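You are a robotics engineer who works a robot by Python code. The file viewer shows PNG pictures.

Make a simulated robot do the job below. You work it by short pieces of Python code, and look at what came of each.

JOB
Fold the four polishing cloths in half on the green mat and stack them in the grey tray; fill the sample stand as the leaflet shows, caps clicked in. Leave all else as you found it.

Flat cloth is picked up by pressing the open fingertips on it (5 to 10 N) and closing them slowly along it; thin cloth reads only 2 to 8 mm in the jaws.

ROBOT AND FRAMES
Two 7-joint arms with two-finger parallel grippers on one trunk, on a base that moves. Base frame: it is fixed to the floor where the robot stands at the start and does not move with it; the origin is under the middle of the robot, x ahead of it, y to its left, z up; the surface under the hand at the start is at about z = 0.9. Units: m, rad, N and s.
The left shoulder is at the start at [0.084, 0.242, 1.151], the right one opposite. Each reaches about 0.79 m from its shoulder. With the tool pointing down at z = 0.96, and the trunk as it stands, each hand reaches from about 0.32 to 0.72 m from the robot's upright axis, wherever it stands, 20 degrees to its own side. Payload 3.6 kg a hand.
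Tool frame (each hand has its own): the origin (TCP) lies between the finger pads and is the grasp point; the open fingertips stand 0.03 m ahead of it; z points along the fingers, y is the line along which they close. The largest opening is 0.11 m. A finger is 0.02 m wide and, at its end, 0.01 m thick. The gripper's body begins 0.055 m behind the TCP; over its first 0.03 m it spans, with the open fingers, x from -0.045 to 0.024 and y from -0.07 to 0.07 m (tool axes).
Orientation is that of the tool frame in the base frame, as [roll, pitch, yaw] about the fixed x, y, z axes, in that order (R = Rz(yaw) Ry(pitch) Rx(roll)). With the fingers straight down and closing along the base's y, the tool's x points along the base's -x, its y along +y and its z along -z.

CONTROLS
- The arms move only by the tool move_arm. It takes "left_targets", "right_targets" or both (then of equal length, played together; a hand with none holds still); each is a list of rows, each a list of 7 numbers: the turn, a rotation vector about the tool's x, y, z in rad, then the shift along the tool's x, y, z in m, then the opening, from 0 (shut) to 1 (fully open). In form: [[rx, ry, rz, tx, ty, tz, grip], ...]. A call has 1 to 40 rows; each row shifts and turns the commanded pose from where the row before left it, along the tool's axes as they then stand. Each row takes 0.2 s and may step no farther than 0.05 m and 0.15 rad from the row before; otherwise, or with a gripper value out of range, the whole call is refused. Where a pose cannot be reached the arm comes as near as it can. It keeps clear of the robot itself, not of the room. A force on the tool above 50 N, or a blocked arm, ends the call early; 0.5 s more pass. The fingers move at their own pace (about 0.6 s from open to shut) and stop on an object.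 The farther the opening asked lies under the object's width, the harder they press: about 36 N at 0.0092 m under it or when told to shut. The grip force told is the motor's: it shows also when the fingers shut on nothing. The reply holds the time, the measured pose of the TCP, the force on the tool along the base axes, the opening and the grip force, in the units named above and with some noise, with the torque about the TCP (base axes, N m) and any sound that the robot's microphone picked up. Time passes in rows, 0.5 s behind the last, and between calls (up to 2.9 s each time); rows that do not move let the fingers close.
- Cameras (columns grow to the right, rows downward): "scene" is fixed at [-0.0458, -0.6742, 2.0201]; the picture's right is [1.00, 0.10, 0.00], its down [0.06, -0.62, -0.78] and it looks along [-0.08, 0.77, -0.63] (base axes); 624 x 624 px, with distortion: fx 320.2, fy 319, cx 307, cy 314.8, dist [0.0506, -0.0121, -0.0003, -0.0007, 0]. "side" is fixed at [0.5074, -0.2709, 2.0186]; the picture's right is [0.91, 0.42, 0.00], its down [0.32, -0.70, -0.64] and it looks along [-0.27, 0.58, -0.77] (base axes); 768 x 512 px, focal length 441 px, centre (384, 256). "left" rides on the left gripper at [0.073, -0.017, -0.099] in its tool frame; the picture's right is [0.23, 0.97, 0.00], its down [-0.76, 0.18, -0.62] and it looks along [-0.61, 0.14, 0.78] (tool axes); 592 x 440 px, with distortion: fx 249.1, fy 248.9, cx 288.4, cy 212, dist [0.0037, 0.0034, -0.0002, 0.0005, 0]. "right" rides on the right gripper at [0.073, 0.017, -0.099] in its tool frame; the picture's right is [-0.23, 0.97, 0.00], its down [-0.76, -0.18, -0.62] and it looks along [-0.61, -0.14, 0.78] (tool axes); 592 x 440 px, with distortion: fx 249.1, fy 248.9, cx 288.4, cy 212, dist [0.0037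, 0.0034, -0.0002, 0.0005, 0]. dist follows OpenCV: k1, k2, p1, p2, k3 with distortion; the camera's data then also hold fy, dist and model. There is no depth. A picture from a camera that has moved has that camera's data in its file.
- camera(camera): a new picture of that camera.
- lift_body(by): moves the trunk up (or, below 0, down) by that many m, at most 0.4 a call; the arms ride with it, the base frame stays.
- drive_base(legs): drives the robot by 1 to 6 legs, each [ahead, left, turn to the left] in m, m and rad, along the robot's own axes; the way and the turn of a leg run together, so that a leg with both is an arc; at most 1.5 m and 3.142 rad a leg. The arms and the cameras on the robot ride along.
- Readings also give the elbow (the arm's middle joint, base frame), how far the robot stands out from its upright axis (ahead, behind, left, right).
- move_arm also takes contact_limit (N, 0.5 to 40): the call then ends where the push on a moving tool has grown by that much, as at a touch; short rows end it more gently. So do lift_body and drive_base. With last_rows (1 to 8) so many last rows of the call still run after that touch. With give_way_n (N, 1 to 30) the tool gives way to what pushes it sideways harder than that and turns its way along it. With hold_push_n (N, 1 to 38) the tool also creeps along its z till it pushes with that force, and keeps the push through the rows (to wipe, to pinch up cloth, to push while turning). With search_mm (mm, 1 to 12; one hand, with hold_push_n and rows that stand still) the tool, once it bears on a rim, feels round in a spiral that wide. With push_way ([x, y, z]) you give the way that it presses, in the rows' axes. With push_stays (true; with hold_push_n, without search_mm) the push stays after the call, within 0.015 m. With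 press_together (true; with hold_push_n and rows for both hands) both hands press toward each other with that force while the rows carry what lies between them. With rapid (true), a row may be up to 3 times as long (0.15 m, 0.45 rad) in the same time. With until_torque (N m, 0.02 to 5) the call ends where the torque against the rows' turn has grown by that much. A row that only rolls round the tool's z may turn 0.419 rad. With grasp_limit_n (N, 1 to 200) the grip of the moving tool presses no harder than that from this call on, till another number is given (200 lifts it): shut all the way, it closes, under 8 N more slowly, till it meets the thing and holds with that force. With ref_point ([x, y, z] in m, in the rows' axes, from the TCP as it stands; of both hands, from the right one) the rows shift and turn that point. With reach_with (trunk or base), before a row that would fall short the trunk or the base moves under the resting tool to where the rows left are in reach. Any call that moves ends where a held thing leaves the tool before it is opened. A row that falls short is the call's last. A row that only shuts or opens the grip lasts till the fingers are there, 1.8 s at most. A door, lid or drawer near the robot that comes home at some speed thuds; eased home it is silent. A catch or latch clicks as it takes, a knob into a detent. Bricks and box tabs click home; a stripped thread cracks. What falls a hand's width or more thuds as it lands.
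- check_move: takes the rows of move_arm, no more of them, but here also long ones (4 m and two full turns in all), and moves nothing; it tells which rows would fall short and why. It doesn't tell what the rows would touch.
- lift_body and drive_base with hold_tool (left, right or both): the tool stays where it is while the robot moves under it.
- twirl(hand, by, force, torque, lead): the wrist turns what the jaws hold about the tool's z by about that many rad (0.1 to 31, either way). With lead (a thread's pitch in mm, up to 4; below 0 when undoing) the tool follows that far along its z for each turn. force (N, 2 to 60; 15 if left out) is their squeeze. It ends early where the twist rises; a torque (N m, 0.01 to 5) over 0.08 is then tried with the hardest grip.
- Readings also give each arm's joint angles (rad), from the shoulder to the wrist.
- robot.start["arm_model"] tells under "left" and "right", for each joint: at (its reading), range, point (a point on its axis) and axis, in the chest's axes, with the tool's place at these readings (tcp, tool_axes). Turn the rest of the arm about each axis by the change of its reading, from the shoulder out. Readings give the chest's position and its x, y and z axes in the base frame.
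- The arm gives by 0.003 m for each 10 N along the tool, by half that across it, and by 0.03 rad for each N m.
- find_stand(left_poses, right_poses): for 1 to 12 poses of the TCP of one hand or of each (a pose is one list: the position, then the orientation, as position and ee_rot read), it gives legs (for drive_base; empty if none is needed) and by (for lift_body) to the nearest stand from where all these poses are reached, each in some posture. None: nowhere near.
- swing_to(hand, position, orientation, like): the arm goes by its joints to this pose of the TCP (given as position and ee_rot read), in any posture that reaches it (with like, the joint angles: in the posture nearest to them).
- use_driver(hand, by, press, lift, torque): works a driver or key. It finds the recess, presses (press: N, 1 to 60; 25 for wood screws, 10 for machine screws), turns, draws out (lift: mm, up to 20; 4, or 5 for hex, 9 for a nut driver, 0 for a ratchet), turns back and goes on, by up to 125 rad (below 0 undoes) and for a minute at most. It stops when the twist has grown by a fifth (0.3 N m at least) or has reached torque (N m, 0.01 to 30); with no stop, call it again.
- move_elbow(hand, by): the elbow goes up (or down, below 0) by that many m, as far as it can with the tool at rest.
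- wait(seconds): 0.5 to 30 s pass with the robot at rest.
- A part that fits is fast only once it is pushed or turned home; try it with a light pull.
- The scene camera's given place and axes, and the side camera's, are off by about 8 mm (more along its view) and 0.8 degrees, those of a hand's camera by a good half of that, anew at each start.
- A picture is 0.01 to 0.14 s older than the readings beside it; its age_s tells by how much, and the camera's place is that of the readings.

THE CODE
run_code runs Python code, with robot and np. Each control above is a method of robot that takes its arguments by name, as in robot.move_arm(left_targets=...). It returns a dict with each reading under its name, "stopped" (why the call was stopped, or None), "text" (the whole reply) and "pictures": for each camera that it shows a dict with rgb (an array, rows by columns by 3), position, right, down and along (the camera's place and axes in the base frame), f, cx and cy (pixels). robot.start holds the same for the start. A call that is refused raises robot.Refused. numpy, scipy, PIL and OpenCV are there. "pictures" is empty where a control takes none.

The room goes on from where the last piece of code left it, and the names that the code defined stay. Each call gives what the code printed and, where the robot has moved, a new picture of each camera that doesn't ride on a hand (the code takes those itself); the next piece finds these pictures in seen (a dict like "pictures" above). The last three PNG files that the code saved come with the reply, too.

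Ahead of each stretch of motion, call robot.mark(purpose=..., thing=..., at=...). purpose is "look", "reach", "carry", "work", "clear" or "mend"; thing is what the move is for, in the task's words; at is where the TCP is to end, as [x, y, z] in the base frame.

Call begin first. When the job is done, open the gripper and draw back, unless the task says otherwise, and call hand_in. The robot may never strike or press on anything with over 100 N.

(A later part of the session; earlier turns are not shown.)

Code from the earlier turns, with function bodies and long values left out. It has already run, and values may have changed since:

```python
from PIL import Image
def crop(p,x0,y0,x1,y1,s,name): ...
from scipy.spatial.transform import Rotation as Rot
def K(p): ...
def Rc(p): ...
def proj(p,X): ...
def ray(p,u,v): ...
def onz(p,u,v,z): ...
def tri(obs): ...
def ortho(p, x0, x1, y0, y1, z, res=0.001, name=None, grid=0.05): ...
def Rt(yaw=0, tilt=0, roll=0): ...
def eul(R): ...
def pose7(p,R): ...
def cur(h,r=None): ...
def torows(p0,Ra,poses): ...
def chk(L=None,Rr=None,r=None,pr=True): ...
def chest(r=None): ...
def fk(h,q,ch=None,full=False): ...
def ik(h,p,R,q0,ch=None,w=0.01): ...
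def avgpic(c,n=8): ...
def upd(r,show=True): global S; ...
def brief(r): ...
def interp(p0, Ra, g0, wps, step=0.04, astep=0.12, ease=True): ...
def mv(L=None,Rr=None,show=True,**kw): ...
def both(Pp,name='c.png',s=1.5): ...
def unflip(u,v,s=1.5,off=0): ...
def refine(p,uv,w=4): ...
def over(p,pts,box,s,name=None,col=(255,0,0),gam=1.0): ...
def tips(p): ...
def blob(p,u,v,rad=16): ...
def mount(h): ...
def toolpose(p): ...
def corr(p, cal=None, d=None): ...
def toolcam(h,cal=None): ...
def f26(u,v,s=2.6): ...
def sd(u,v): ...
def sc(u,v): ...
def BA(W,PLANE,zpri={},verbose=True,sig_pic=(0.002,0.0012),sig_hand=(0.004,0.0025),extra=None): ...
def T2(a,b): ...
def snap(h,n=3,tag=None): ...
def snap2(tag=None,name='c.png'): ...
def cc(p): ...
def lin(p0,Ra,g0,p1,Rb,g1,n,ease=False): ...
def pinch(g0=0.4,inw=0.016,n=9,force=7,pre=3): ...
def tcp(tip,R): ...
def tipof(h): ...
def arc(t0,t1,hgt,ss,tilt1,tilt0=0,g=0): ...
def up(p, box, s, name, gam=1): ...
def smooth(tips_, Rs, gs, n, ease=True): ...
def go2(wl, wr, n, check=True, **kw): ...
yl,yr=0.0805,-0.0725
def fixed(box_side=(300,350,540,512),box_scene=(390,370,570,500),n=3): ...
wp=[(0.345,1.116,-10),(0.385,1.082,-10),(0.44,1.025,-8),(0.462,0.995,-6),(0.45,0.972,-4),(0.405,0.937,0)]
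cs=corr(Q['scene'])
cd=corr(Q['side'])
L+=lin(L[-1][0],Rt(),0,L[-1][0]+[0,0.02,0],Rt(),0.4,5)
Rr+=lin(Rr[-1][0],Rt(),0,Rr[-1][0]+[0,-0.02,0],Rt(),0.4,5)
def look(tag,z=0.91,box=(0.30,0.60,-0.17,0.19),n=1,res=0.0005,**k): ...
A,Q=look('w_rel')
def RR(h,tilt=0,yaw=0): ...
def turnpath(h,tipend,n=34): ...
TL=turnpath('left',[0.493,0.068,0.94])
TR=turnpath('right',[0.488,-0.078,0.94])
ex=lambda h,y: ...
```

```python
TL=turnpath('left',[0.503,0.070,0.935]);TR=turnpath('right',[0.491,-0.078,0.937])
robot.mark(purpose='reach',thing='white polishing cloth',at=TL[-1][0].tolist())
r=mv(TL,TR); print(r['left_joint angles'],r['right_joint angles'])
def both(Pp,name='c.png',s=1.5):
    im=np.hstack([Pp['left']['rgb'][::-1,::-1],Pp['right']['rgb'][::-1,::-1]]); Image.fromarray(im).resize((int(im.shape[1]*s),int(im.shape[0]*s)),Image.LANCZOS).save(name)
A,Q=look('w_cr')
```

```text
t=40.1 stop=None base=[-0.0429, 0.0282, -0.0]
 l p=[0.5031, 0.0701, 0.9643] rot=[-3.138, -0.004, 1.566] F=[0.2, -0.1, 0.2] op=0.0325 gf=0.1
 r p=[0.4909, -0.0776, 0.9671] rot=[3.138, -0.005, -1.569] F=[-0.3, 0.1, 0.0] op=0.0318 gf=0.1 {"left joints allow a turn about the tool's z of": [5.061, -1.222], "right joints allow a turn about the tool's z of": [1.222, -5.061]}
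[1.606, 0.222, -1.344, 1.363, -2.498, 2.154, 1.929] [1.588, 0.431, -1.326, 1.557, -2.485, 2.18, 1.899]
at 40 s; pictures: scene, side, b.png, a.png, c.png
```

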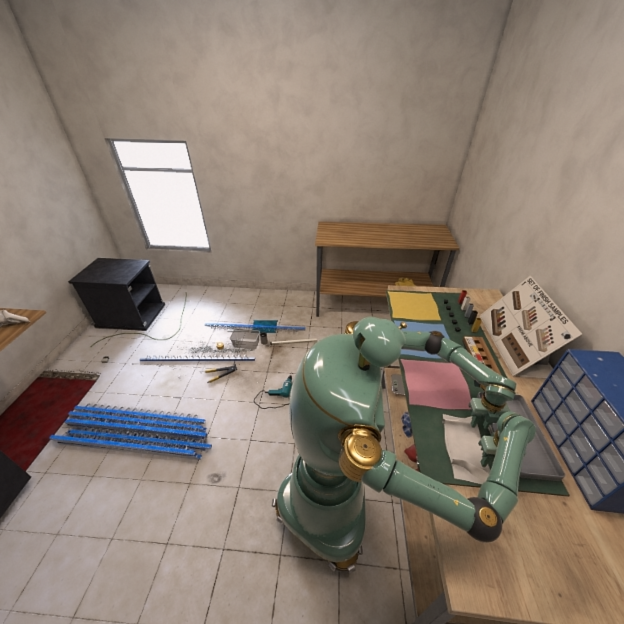

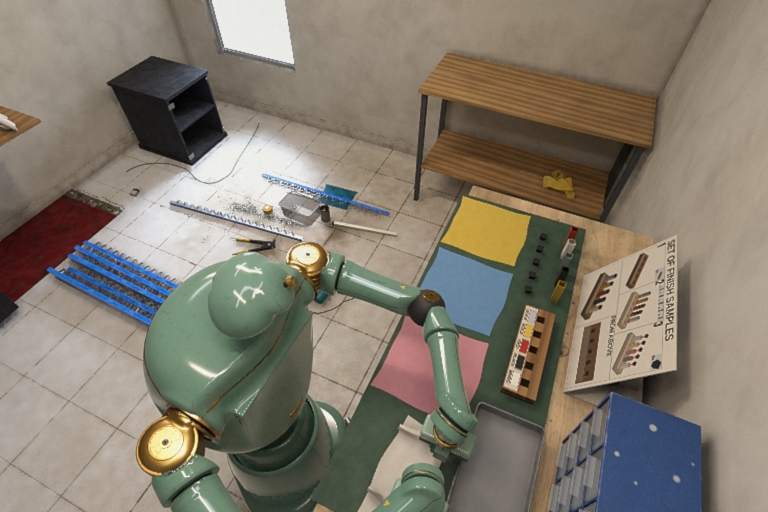

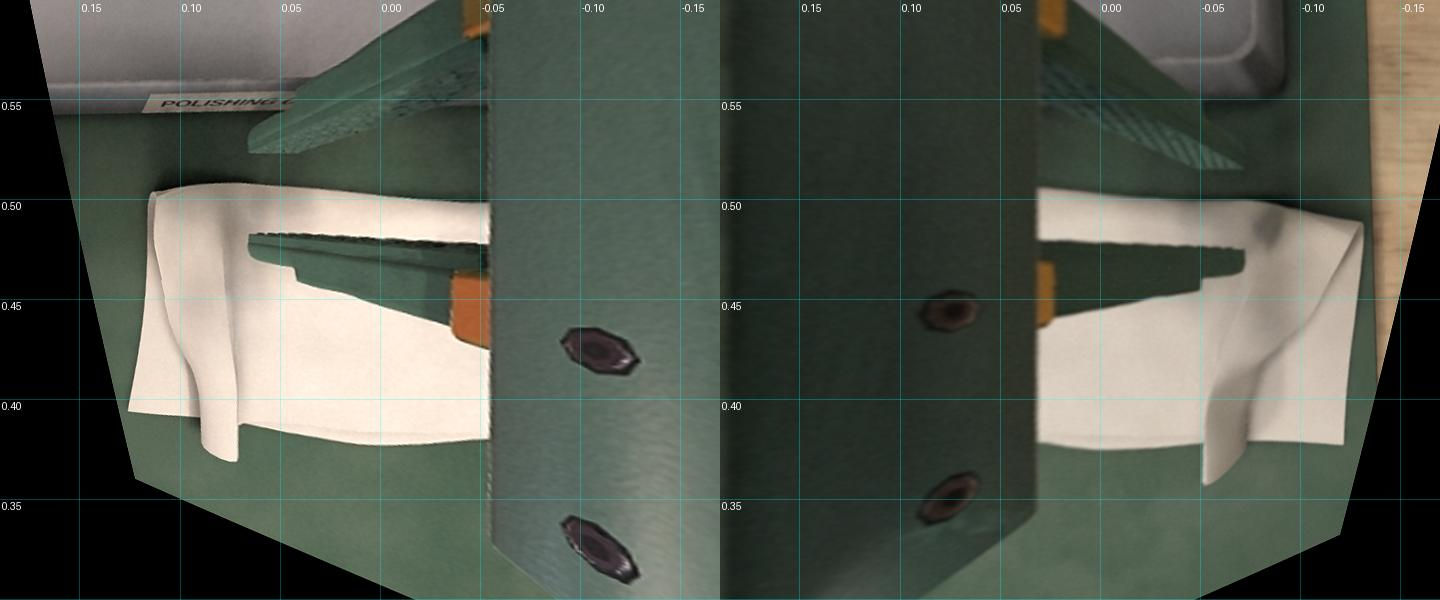

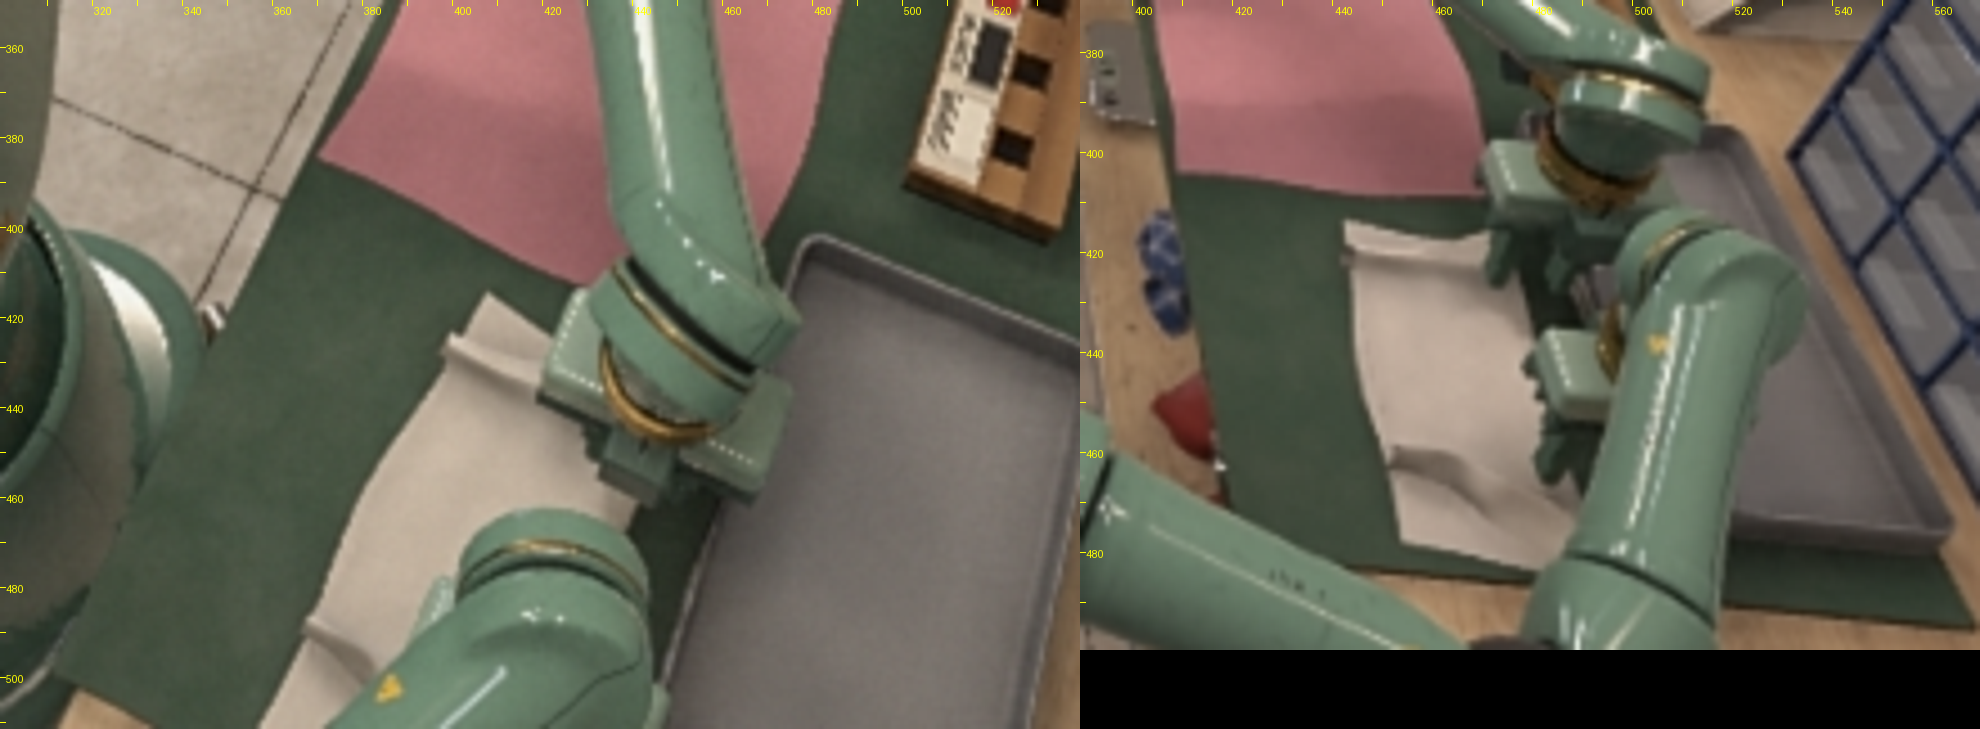

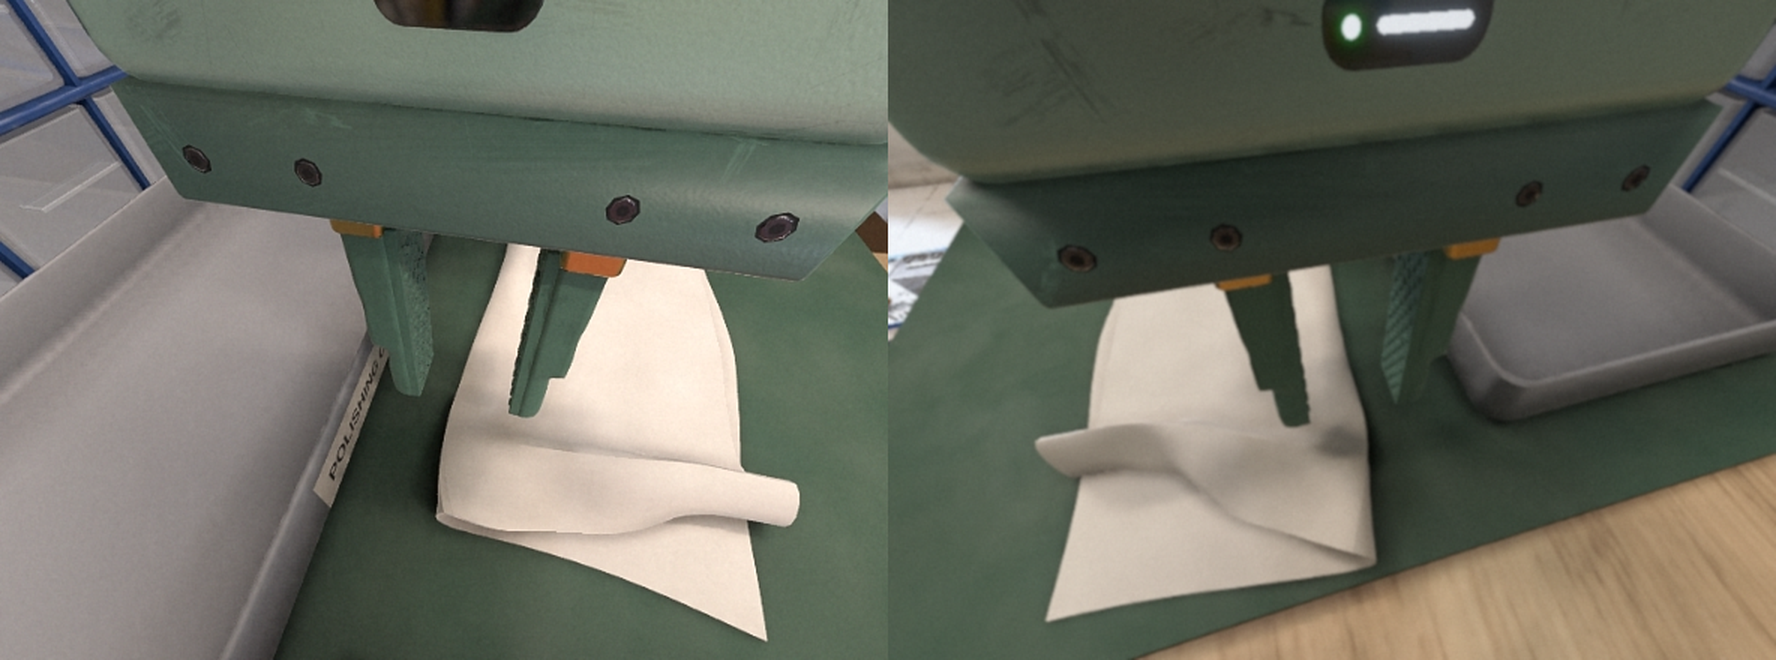

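```python
robot.mark(purpose='reach',thing='white polishing cloth',at=[0.503,0.070,0.943])
r=mv(lin(*cur('left'),.3,[0.503,0.070,0.943],RR('left'),.3,2),lin(*cur('right'),.3,[0.491,-0.078,0.945],RR('right'),.3,2))
robot.mark(purpose='work',thing='white polishing cloth',at=[0.489,0.070,0.939])
r=pinch(0.3,0.014,7,7,3)
A,Q=look('w_crp')
```

```text
t=41.0 stop=None base=[-0.0429, 0.0282, -0.0]
 l p=[0.5027, 0.0703, 0.9432] rot=[3.138, 0.005, 1.576] F=[0.0, 0.0, 0.0] op=0.0325 gf=0.1
 r p=[0.4907, -0.0776, 0.9455] rot=[-3.136, -0.003, -1.567] F=[-0.4, -0.1, -0.3] op=0.0318 gf=0.0 {"left joints allow a turn about the tool's z of": [5.236, -1.222], "right joints allow a turn about the tool's z of": [1.222, -5.236]}
t=43.7 stop=None base=[-0.0429, 0.0281, -0.0]
 l p=[0.4896, 0.0686, 0.9374] rot=[3.136, 0.004, 1.575] F=[3.3, -3.4, 6.1] op=0.0021 gf=35.5
 r p=[0.4787, -0.078, 0.9418] rot=[-3.131, 0.0, -1.569] F=[4.8, 0.7, 7.6] op=0.0021 gf=31.9 {'left_mean force': [3.03, -2.5, 7.23], 'right_mean force': [4.48, 0.1, 7.05], "left joints allow a turn about the tool's z of": [5.236, -1.222], "right joints allow a turn about the tool's z of": [1.222, -5.236]}
at 44 s; pictures: scene, side, b.png, a.png, c.png
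```

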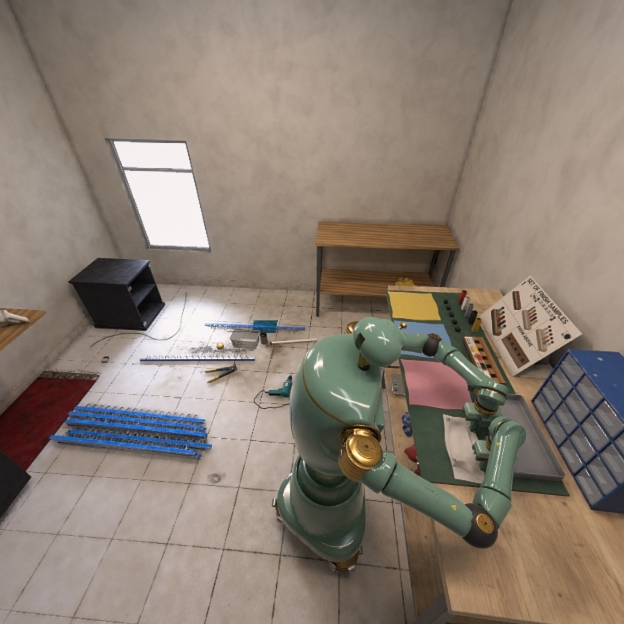

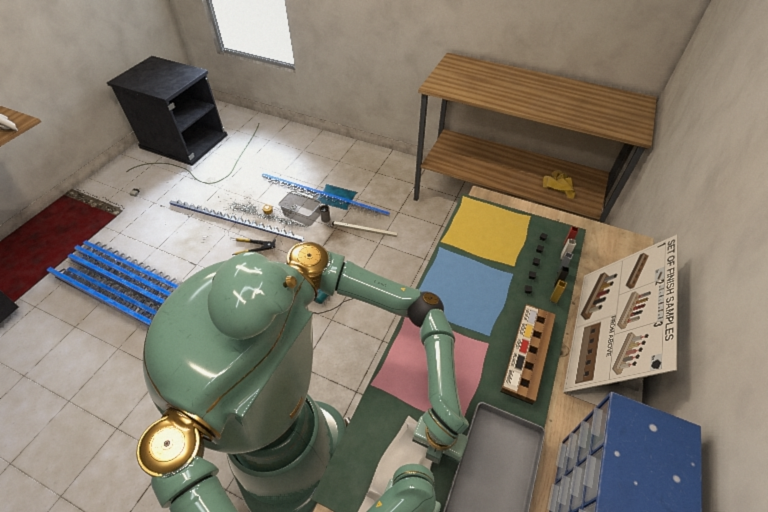

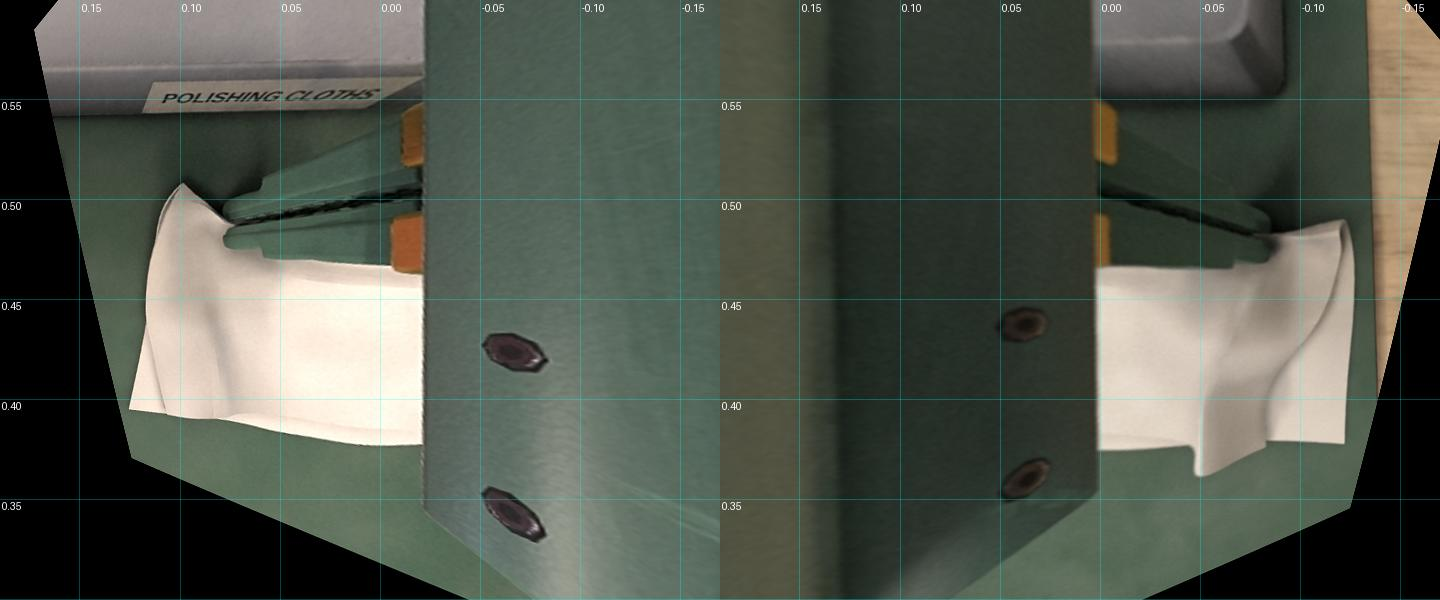

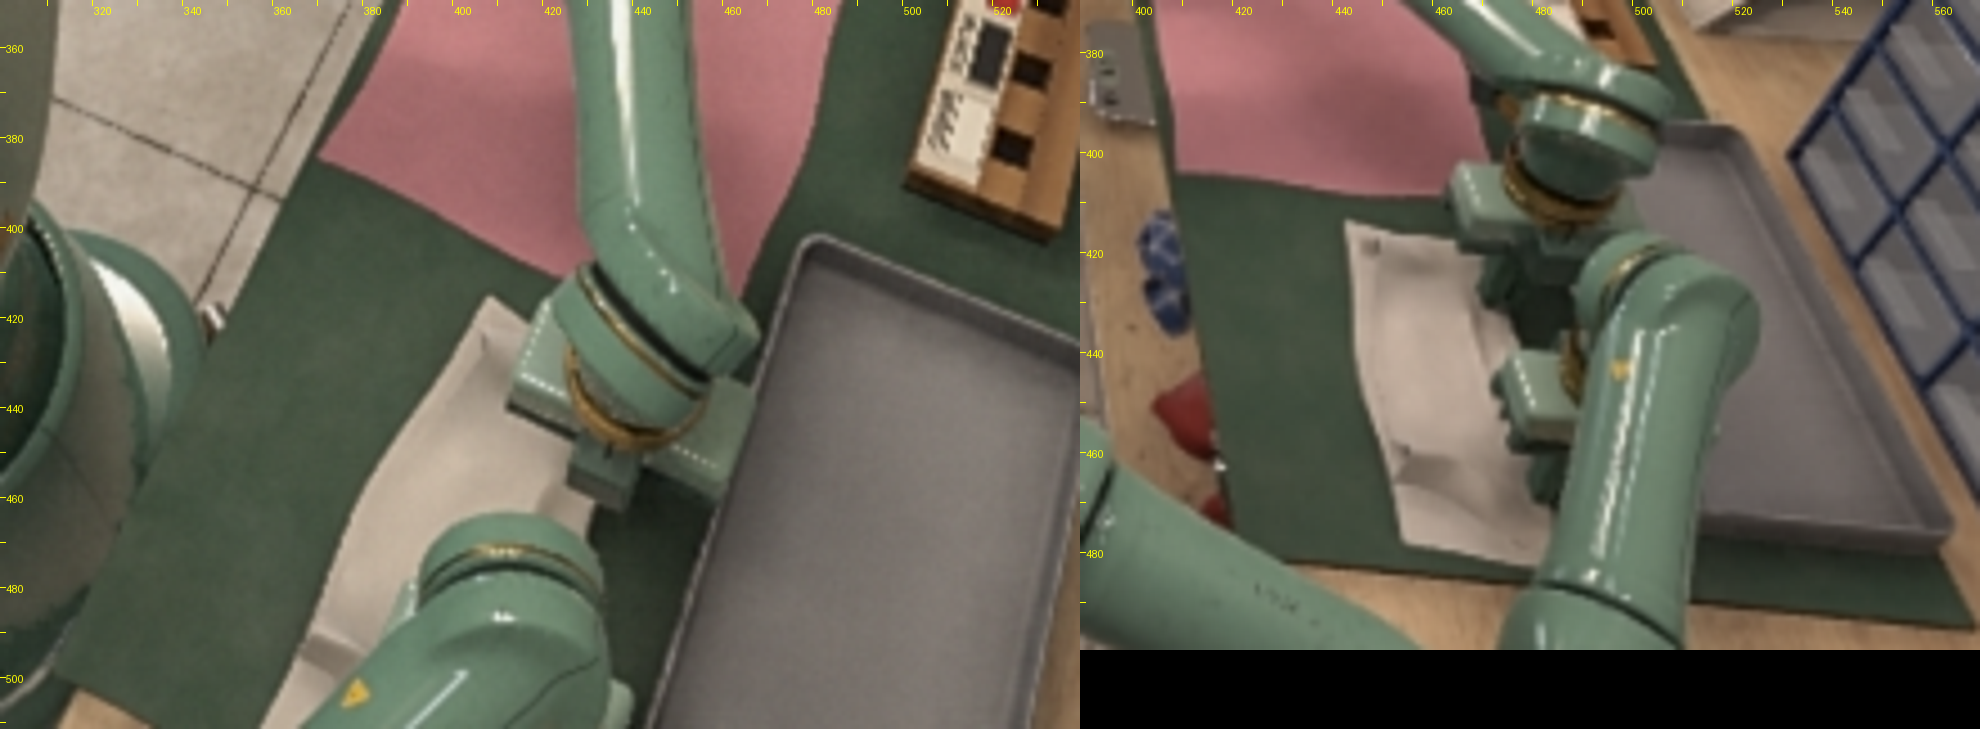

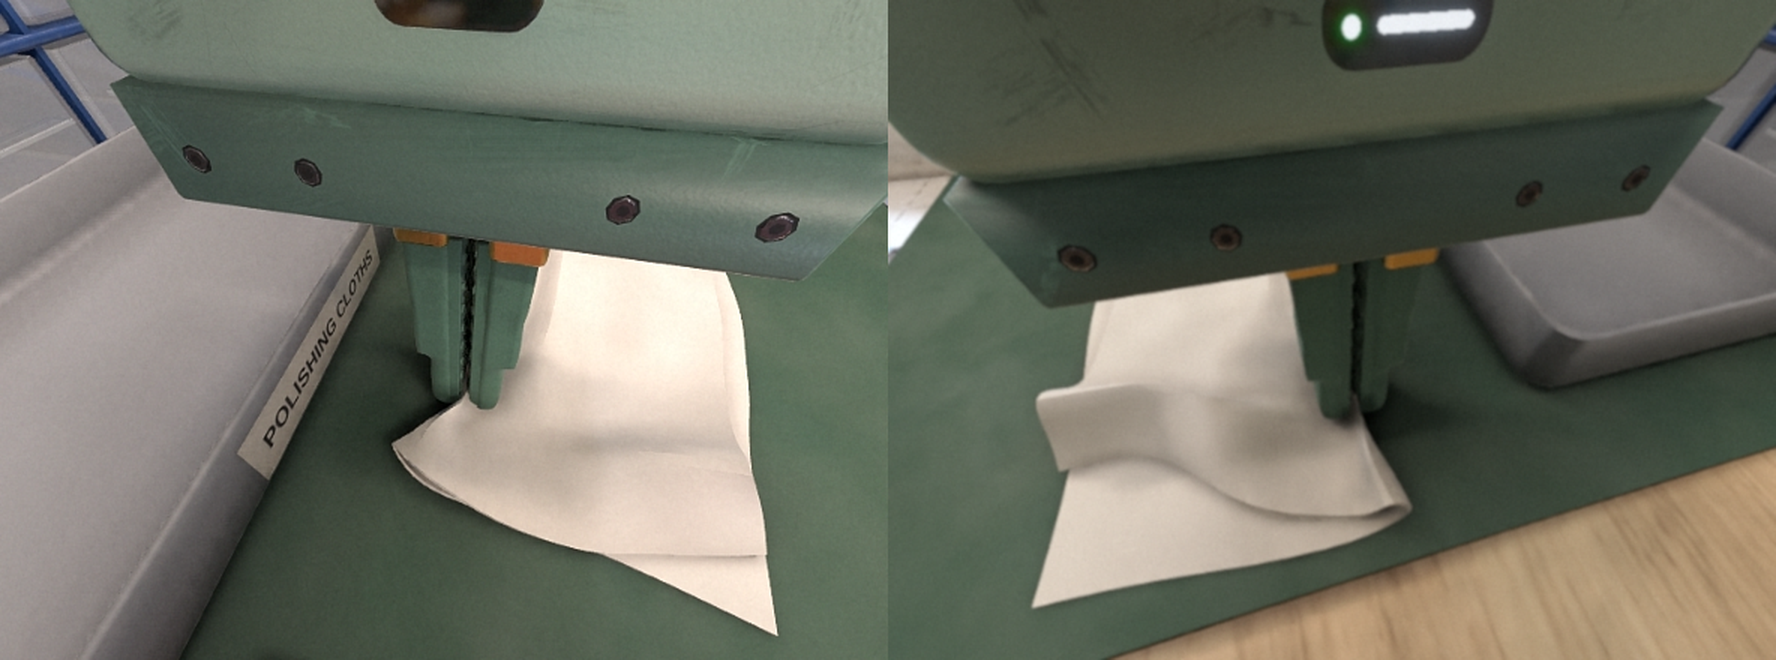

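```python
robot.mark(purpose='carry',thing='white polishing cloth',at=[0.67,0.137,1.10])
wl=[([0.475,0.069,0.96],RR('left',0),0),([0.48,0.075,1.04],RR('left',3),0),([0.56,0.105,1.085],RR('left',14),0),([0.68,0.137,1.07],RR('left',27),0)]
wr=[([0.467,-0.078,0.963],RR('right',0),0),([0.475,-0.072,1.043],RR('right',3),0),([0.56,-0.042,1.088],RR('right',14),0),([0.68,-0.010,1.073],RR('right',27),0)]
r=go2(wl,wr,22)
TB=(0.5,0.78,-0.13,0.26)
A,Q=look('w_tray',box=TB,box_side=(380,360,600,512),box_scene=(430,350,610,500))
```

```text
t=48.7 stop=None base=[-0.0429, 0.0282, -0.0]
 l p=[0.667, 0.1382, 1.0936] rot=[2.675, 0.004, 1.569] F=[-0.2, -2.2, -0.4] op=0.0021 gf=35.9
 r p=[0.6662, -0.0096, 1.0952] rot=[-2.681, 0.004, -1.567] F=[-0.3, 2.6, -0.5] op=0.0021 gf=31.4 {"left joints allow a turn about the tool's z of": [4.887, -1.396], "right joints allow a turn about the tool's z of": [1.396, -4.712]}
at 50 s; pictures: scene, side, b.png, a.png, c.png
```

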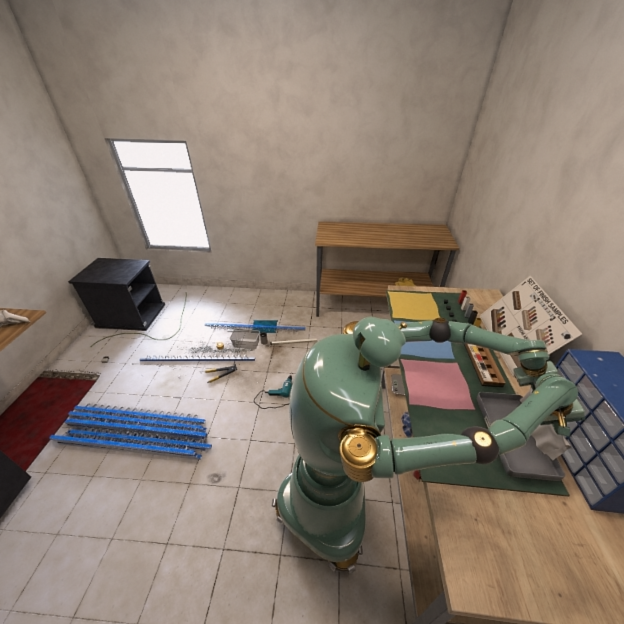

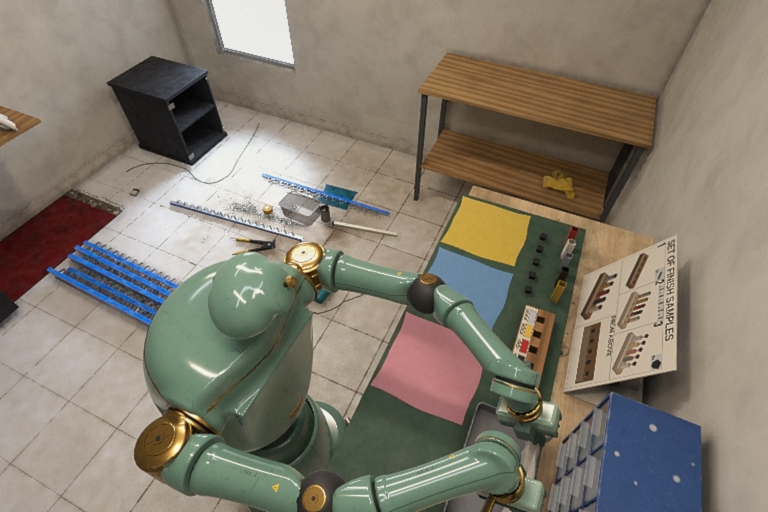

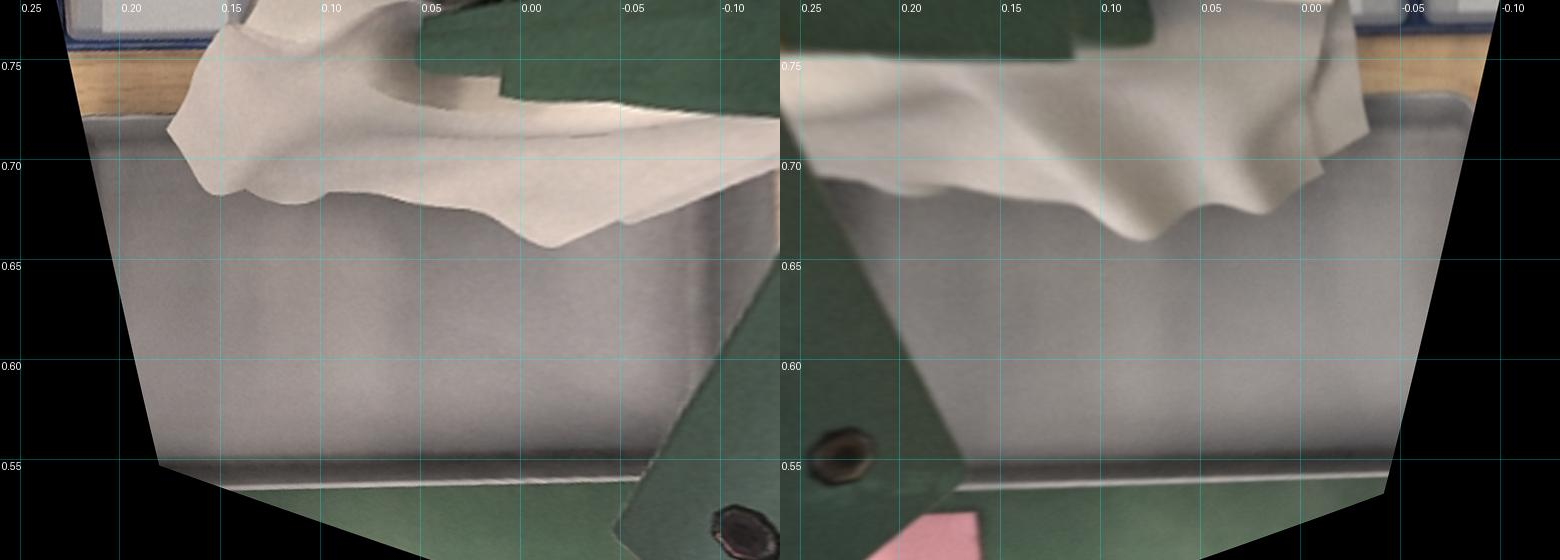

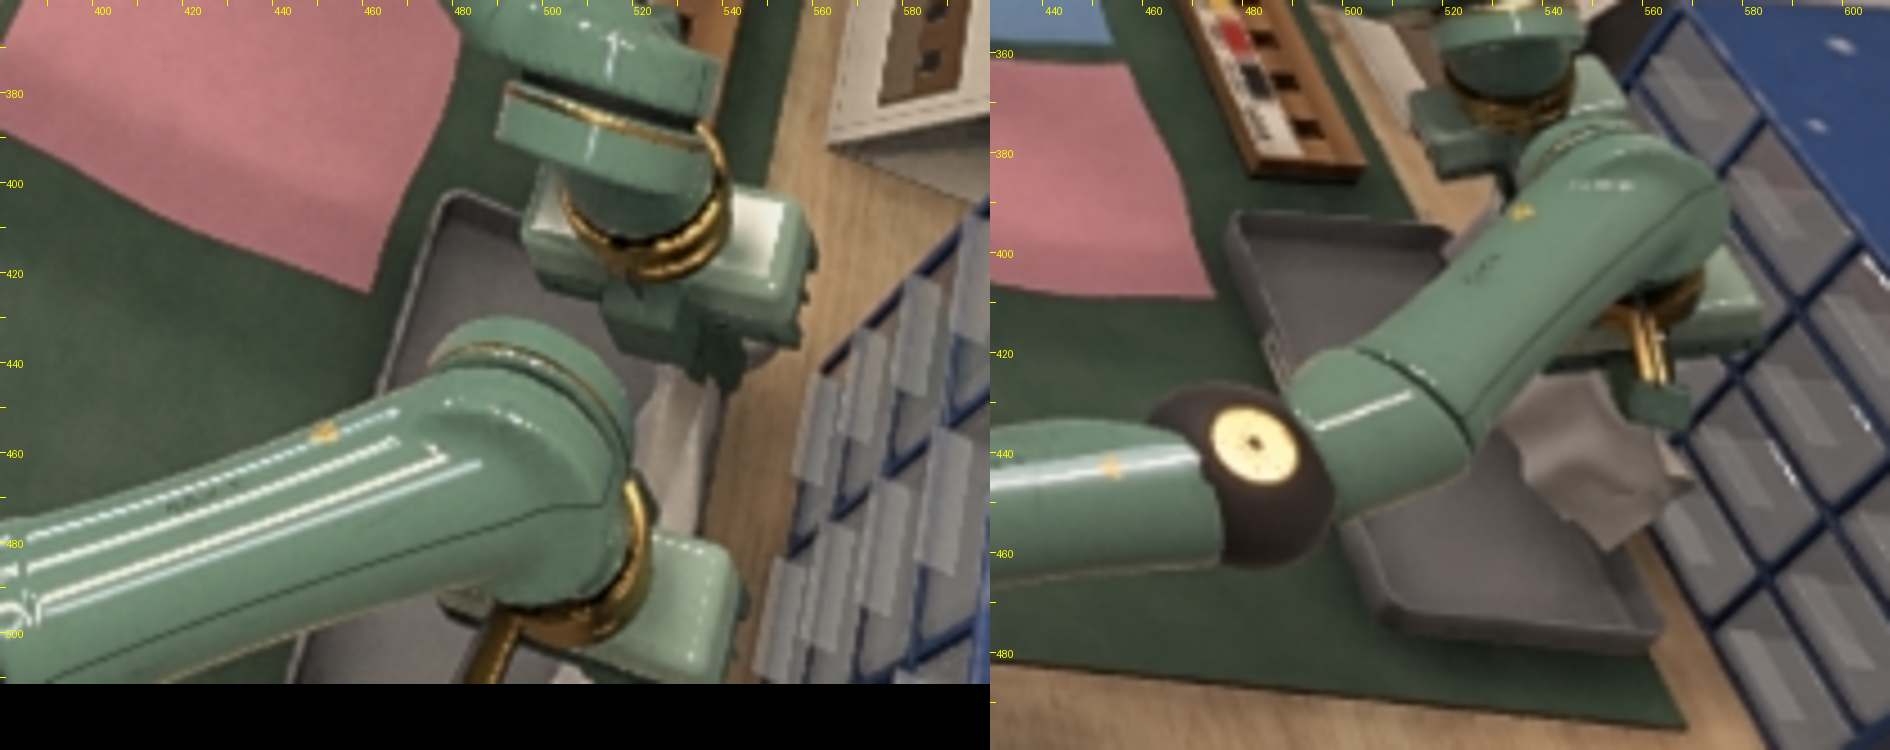

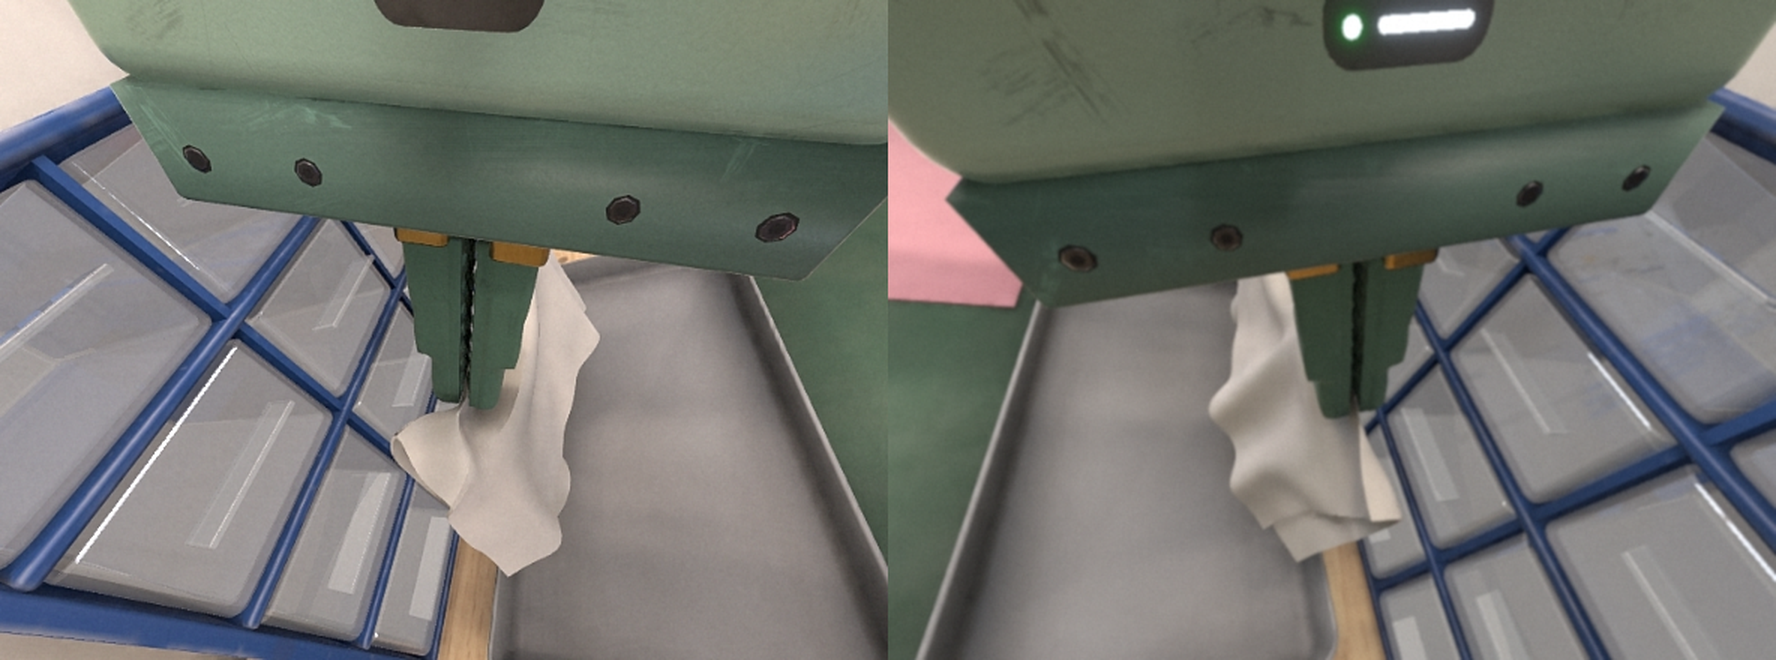

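```python
A={h:snap(h,2) for h in('left','right')}; Q=fixed(box_side=(380,360,600,512),box_scene=(430,350,610,500),n=2)
up(A['left'],(230,150,430,400),4,'/tmp/l.jpg',1.3);up(A['right'],(190,160,390,410),4,'/tmp/r.jpg',1.3)
Image.fromarray(np.hstack([np.array(Image.open('/tmp/l.jpg')),np.array(Image.open('/tmp/r.jpg'))])).save('b.png')
over(Q['scene'],[],(515,410,580,470),14,'a.png',gam=0.8)
cl,cr=cc(A['left']),cc(A['right']);cs=corr(Q['scene']);cd=corr(Q['side'])
print('bulge',tri([(cl,*unflip(599,337)),(cr,*unflip(1210,408,off=888))]))
print('cornerR',tri([(cs,553.3,459.6),(cr,*unflip(1297,560,off=888))]))
print('creaseR',tri([(cs,570,445),(cr,*unflip(1400,520,off=888))]))
print('cornerR2',tri([(cs,547,454),(cr,*unflip(1263,529,off=888))]))
for y in [0.19,0.18]:
    rr=ray(cl,*unflip(509,575)); print(cl['position']+rr*(y-cl['position'][1])/rr[1])
```

```text
bulge (array([0.64684858, 0.04070774, 0.9740858 ]), [array([1.2, 0. ]), array([ 1.3, -0.1])])
cornerR (array([ 0.69956083, -0.04075478,  0.94755443]), [array([-0.1, -0. ]), array([-0.4, -0.2])])
creaseR (array([ 0.68978804, -0.05526204,  1.064212  ]), [array([-0.1,  0. ]), array([-0.5,  0.1])])
cornerR2 (array([ 0.68070869, -0.02629772,  0.95603243]), [array([-1. , -0.6]), array([-2.7, -2.3])])
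[0.67754234 0.19       1.00494264]
[0.7039254  0.18       0.93692182]
at 50 s; pictures: b.png, a.png
```

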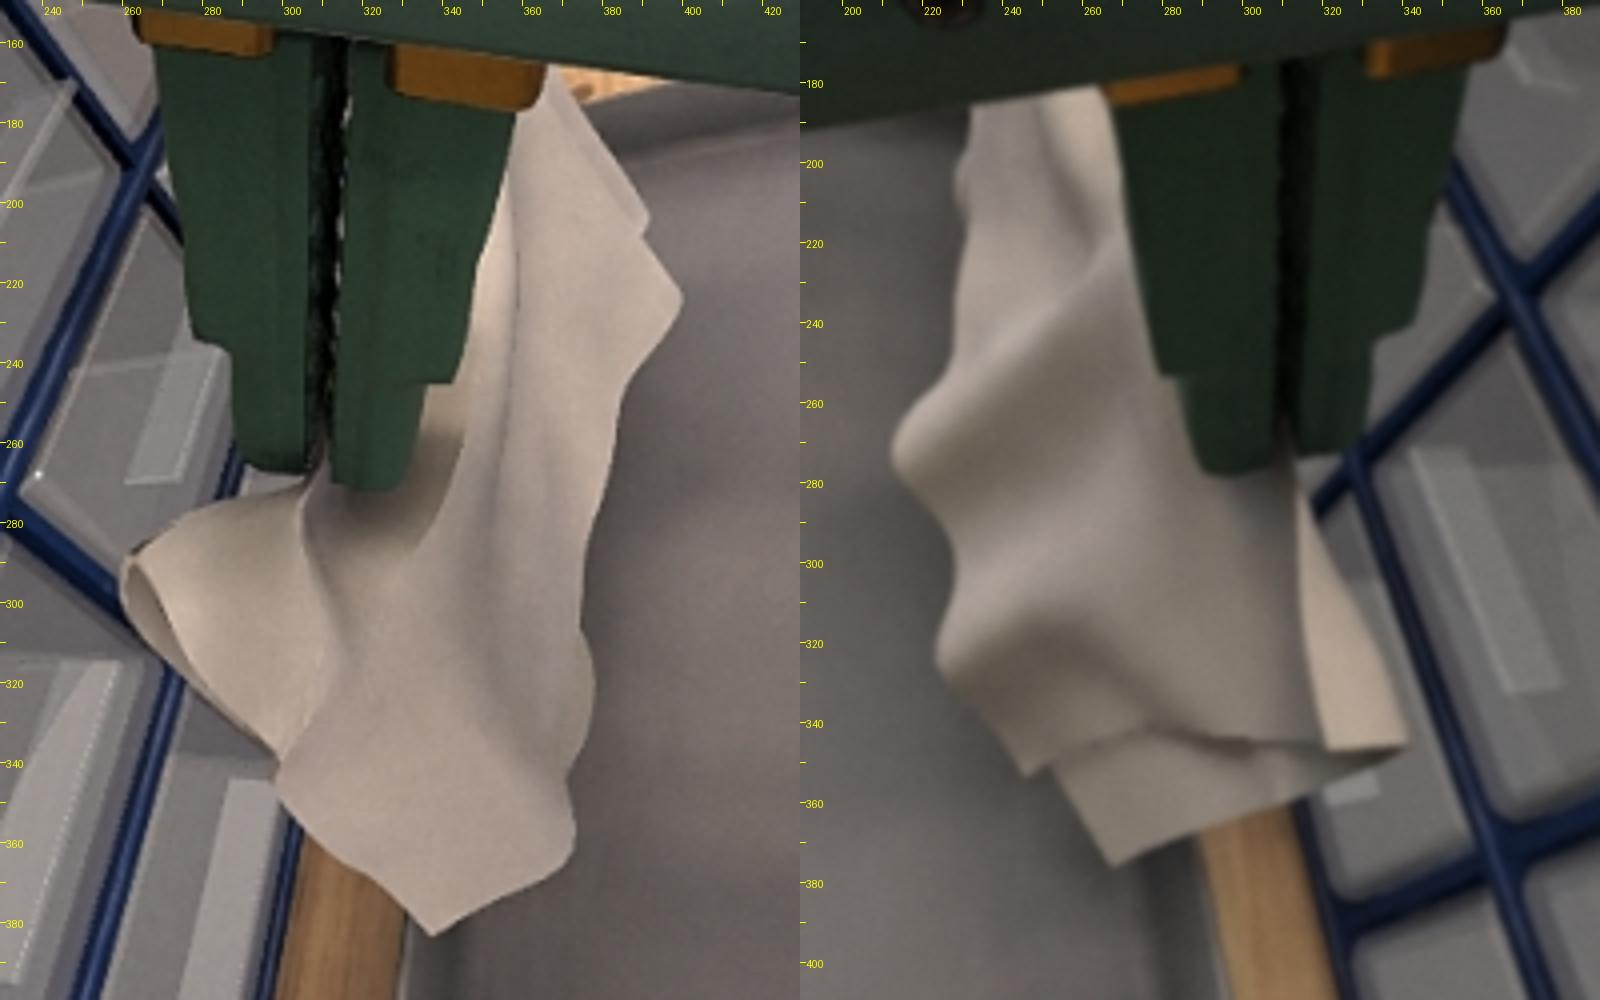

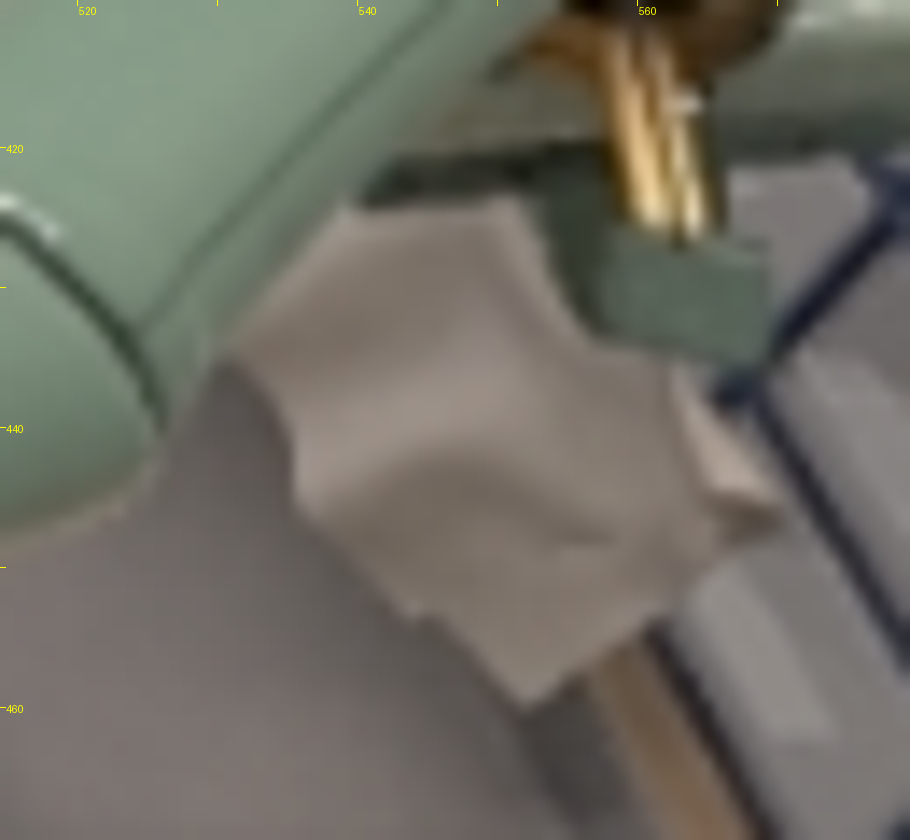

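```python
def drape_wp(h,y,wp,dz=0): return [([x,y,z+dz],RR(h,t),0) for x,z,t in wp]
wp=[(0.684,1.034,26),(0.660,1.012,20),(0.618,0.972,10),(0.588,0.938,3),(0.577,0.920,0)]
robot.mark(purpose='carry',thing='white polishing cloth',at=[0.577,0.137,0.95])
r=go2(drape_wp('left',0.137,wp),drape_wp('right',-0.009,wp,0.003),16)
A,Q=look('w_lay',z=0.912,box=TB,box_side=(380,360,600,512),box_scene=(430,350,610,500))
```

```text
t=53.8 stop=None base=[-0.0429, 0.0282, -0.0]
 l p=[0.5774, 0.137, 0.9504] rot=[3.14, -0.007, 1.571] F=[0.3, -1.8, 0.8] op=0.0021 gf=35.8
 r p=[0.578, -0.0097, 0.9525] rot=[-3.142, -0.002, -1.574] F=[0.0, 1.5, 1.1] op=0.0021 gf=31.3 {"left joints allow a turn about the tool's z of": [4.712, -1.396], "right joints allow a turn about the tool's z of": [1.396, -4.712]}
at 54 s; pictures: scene, side, b.png, a.png, c.png
```

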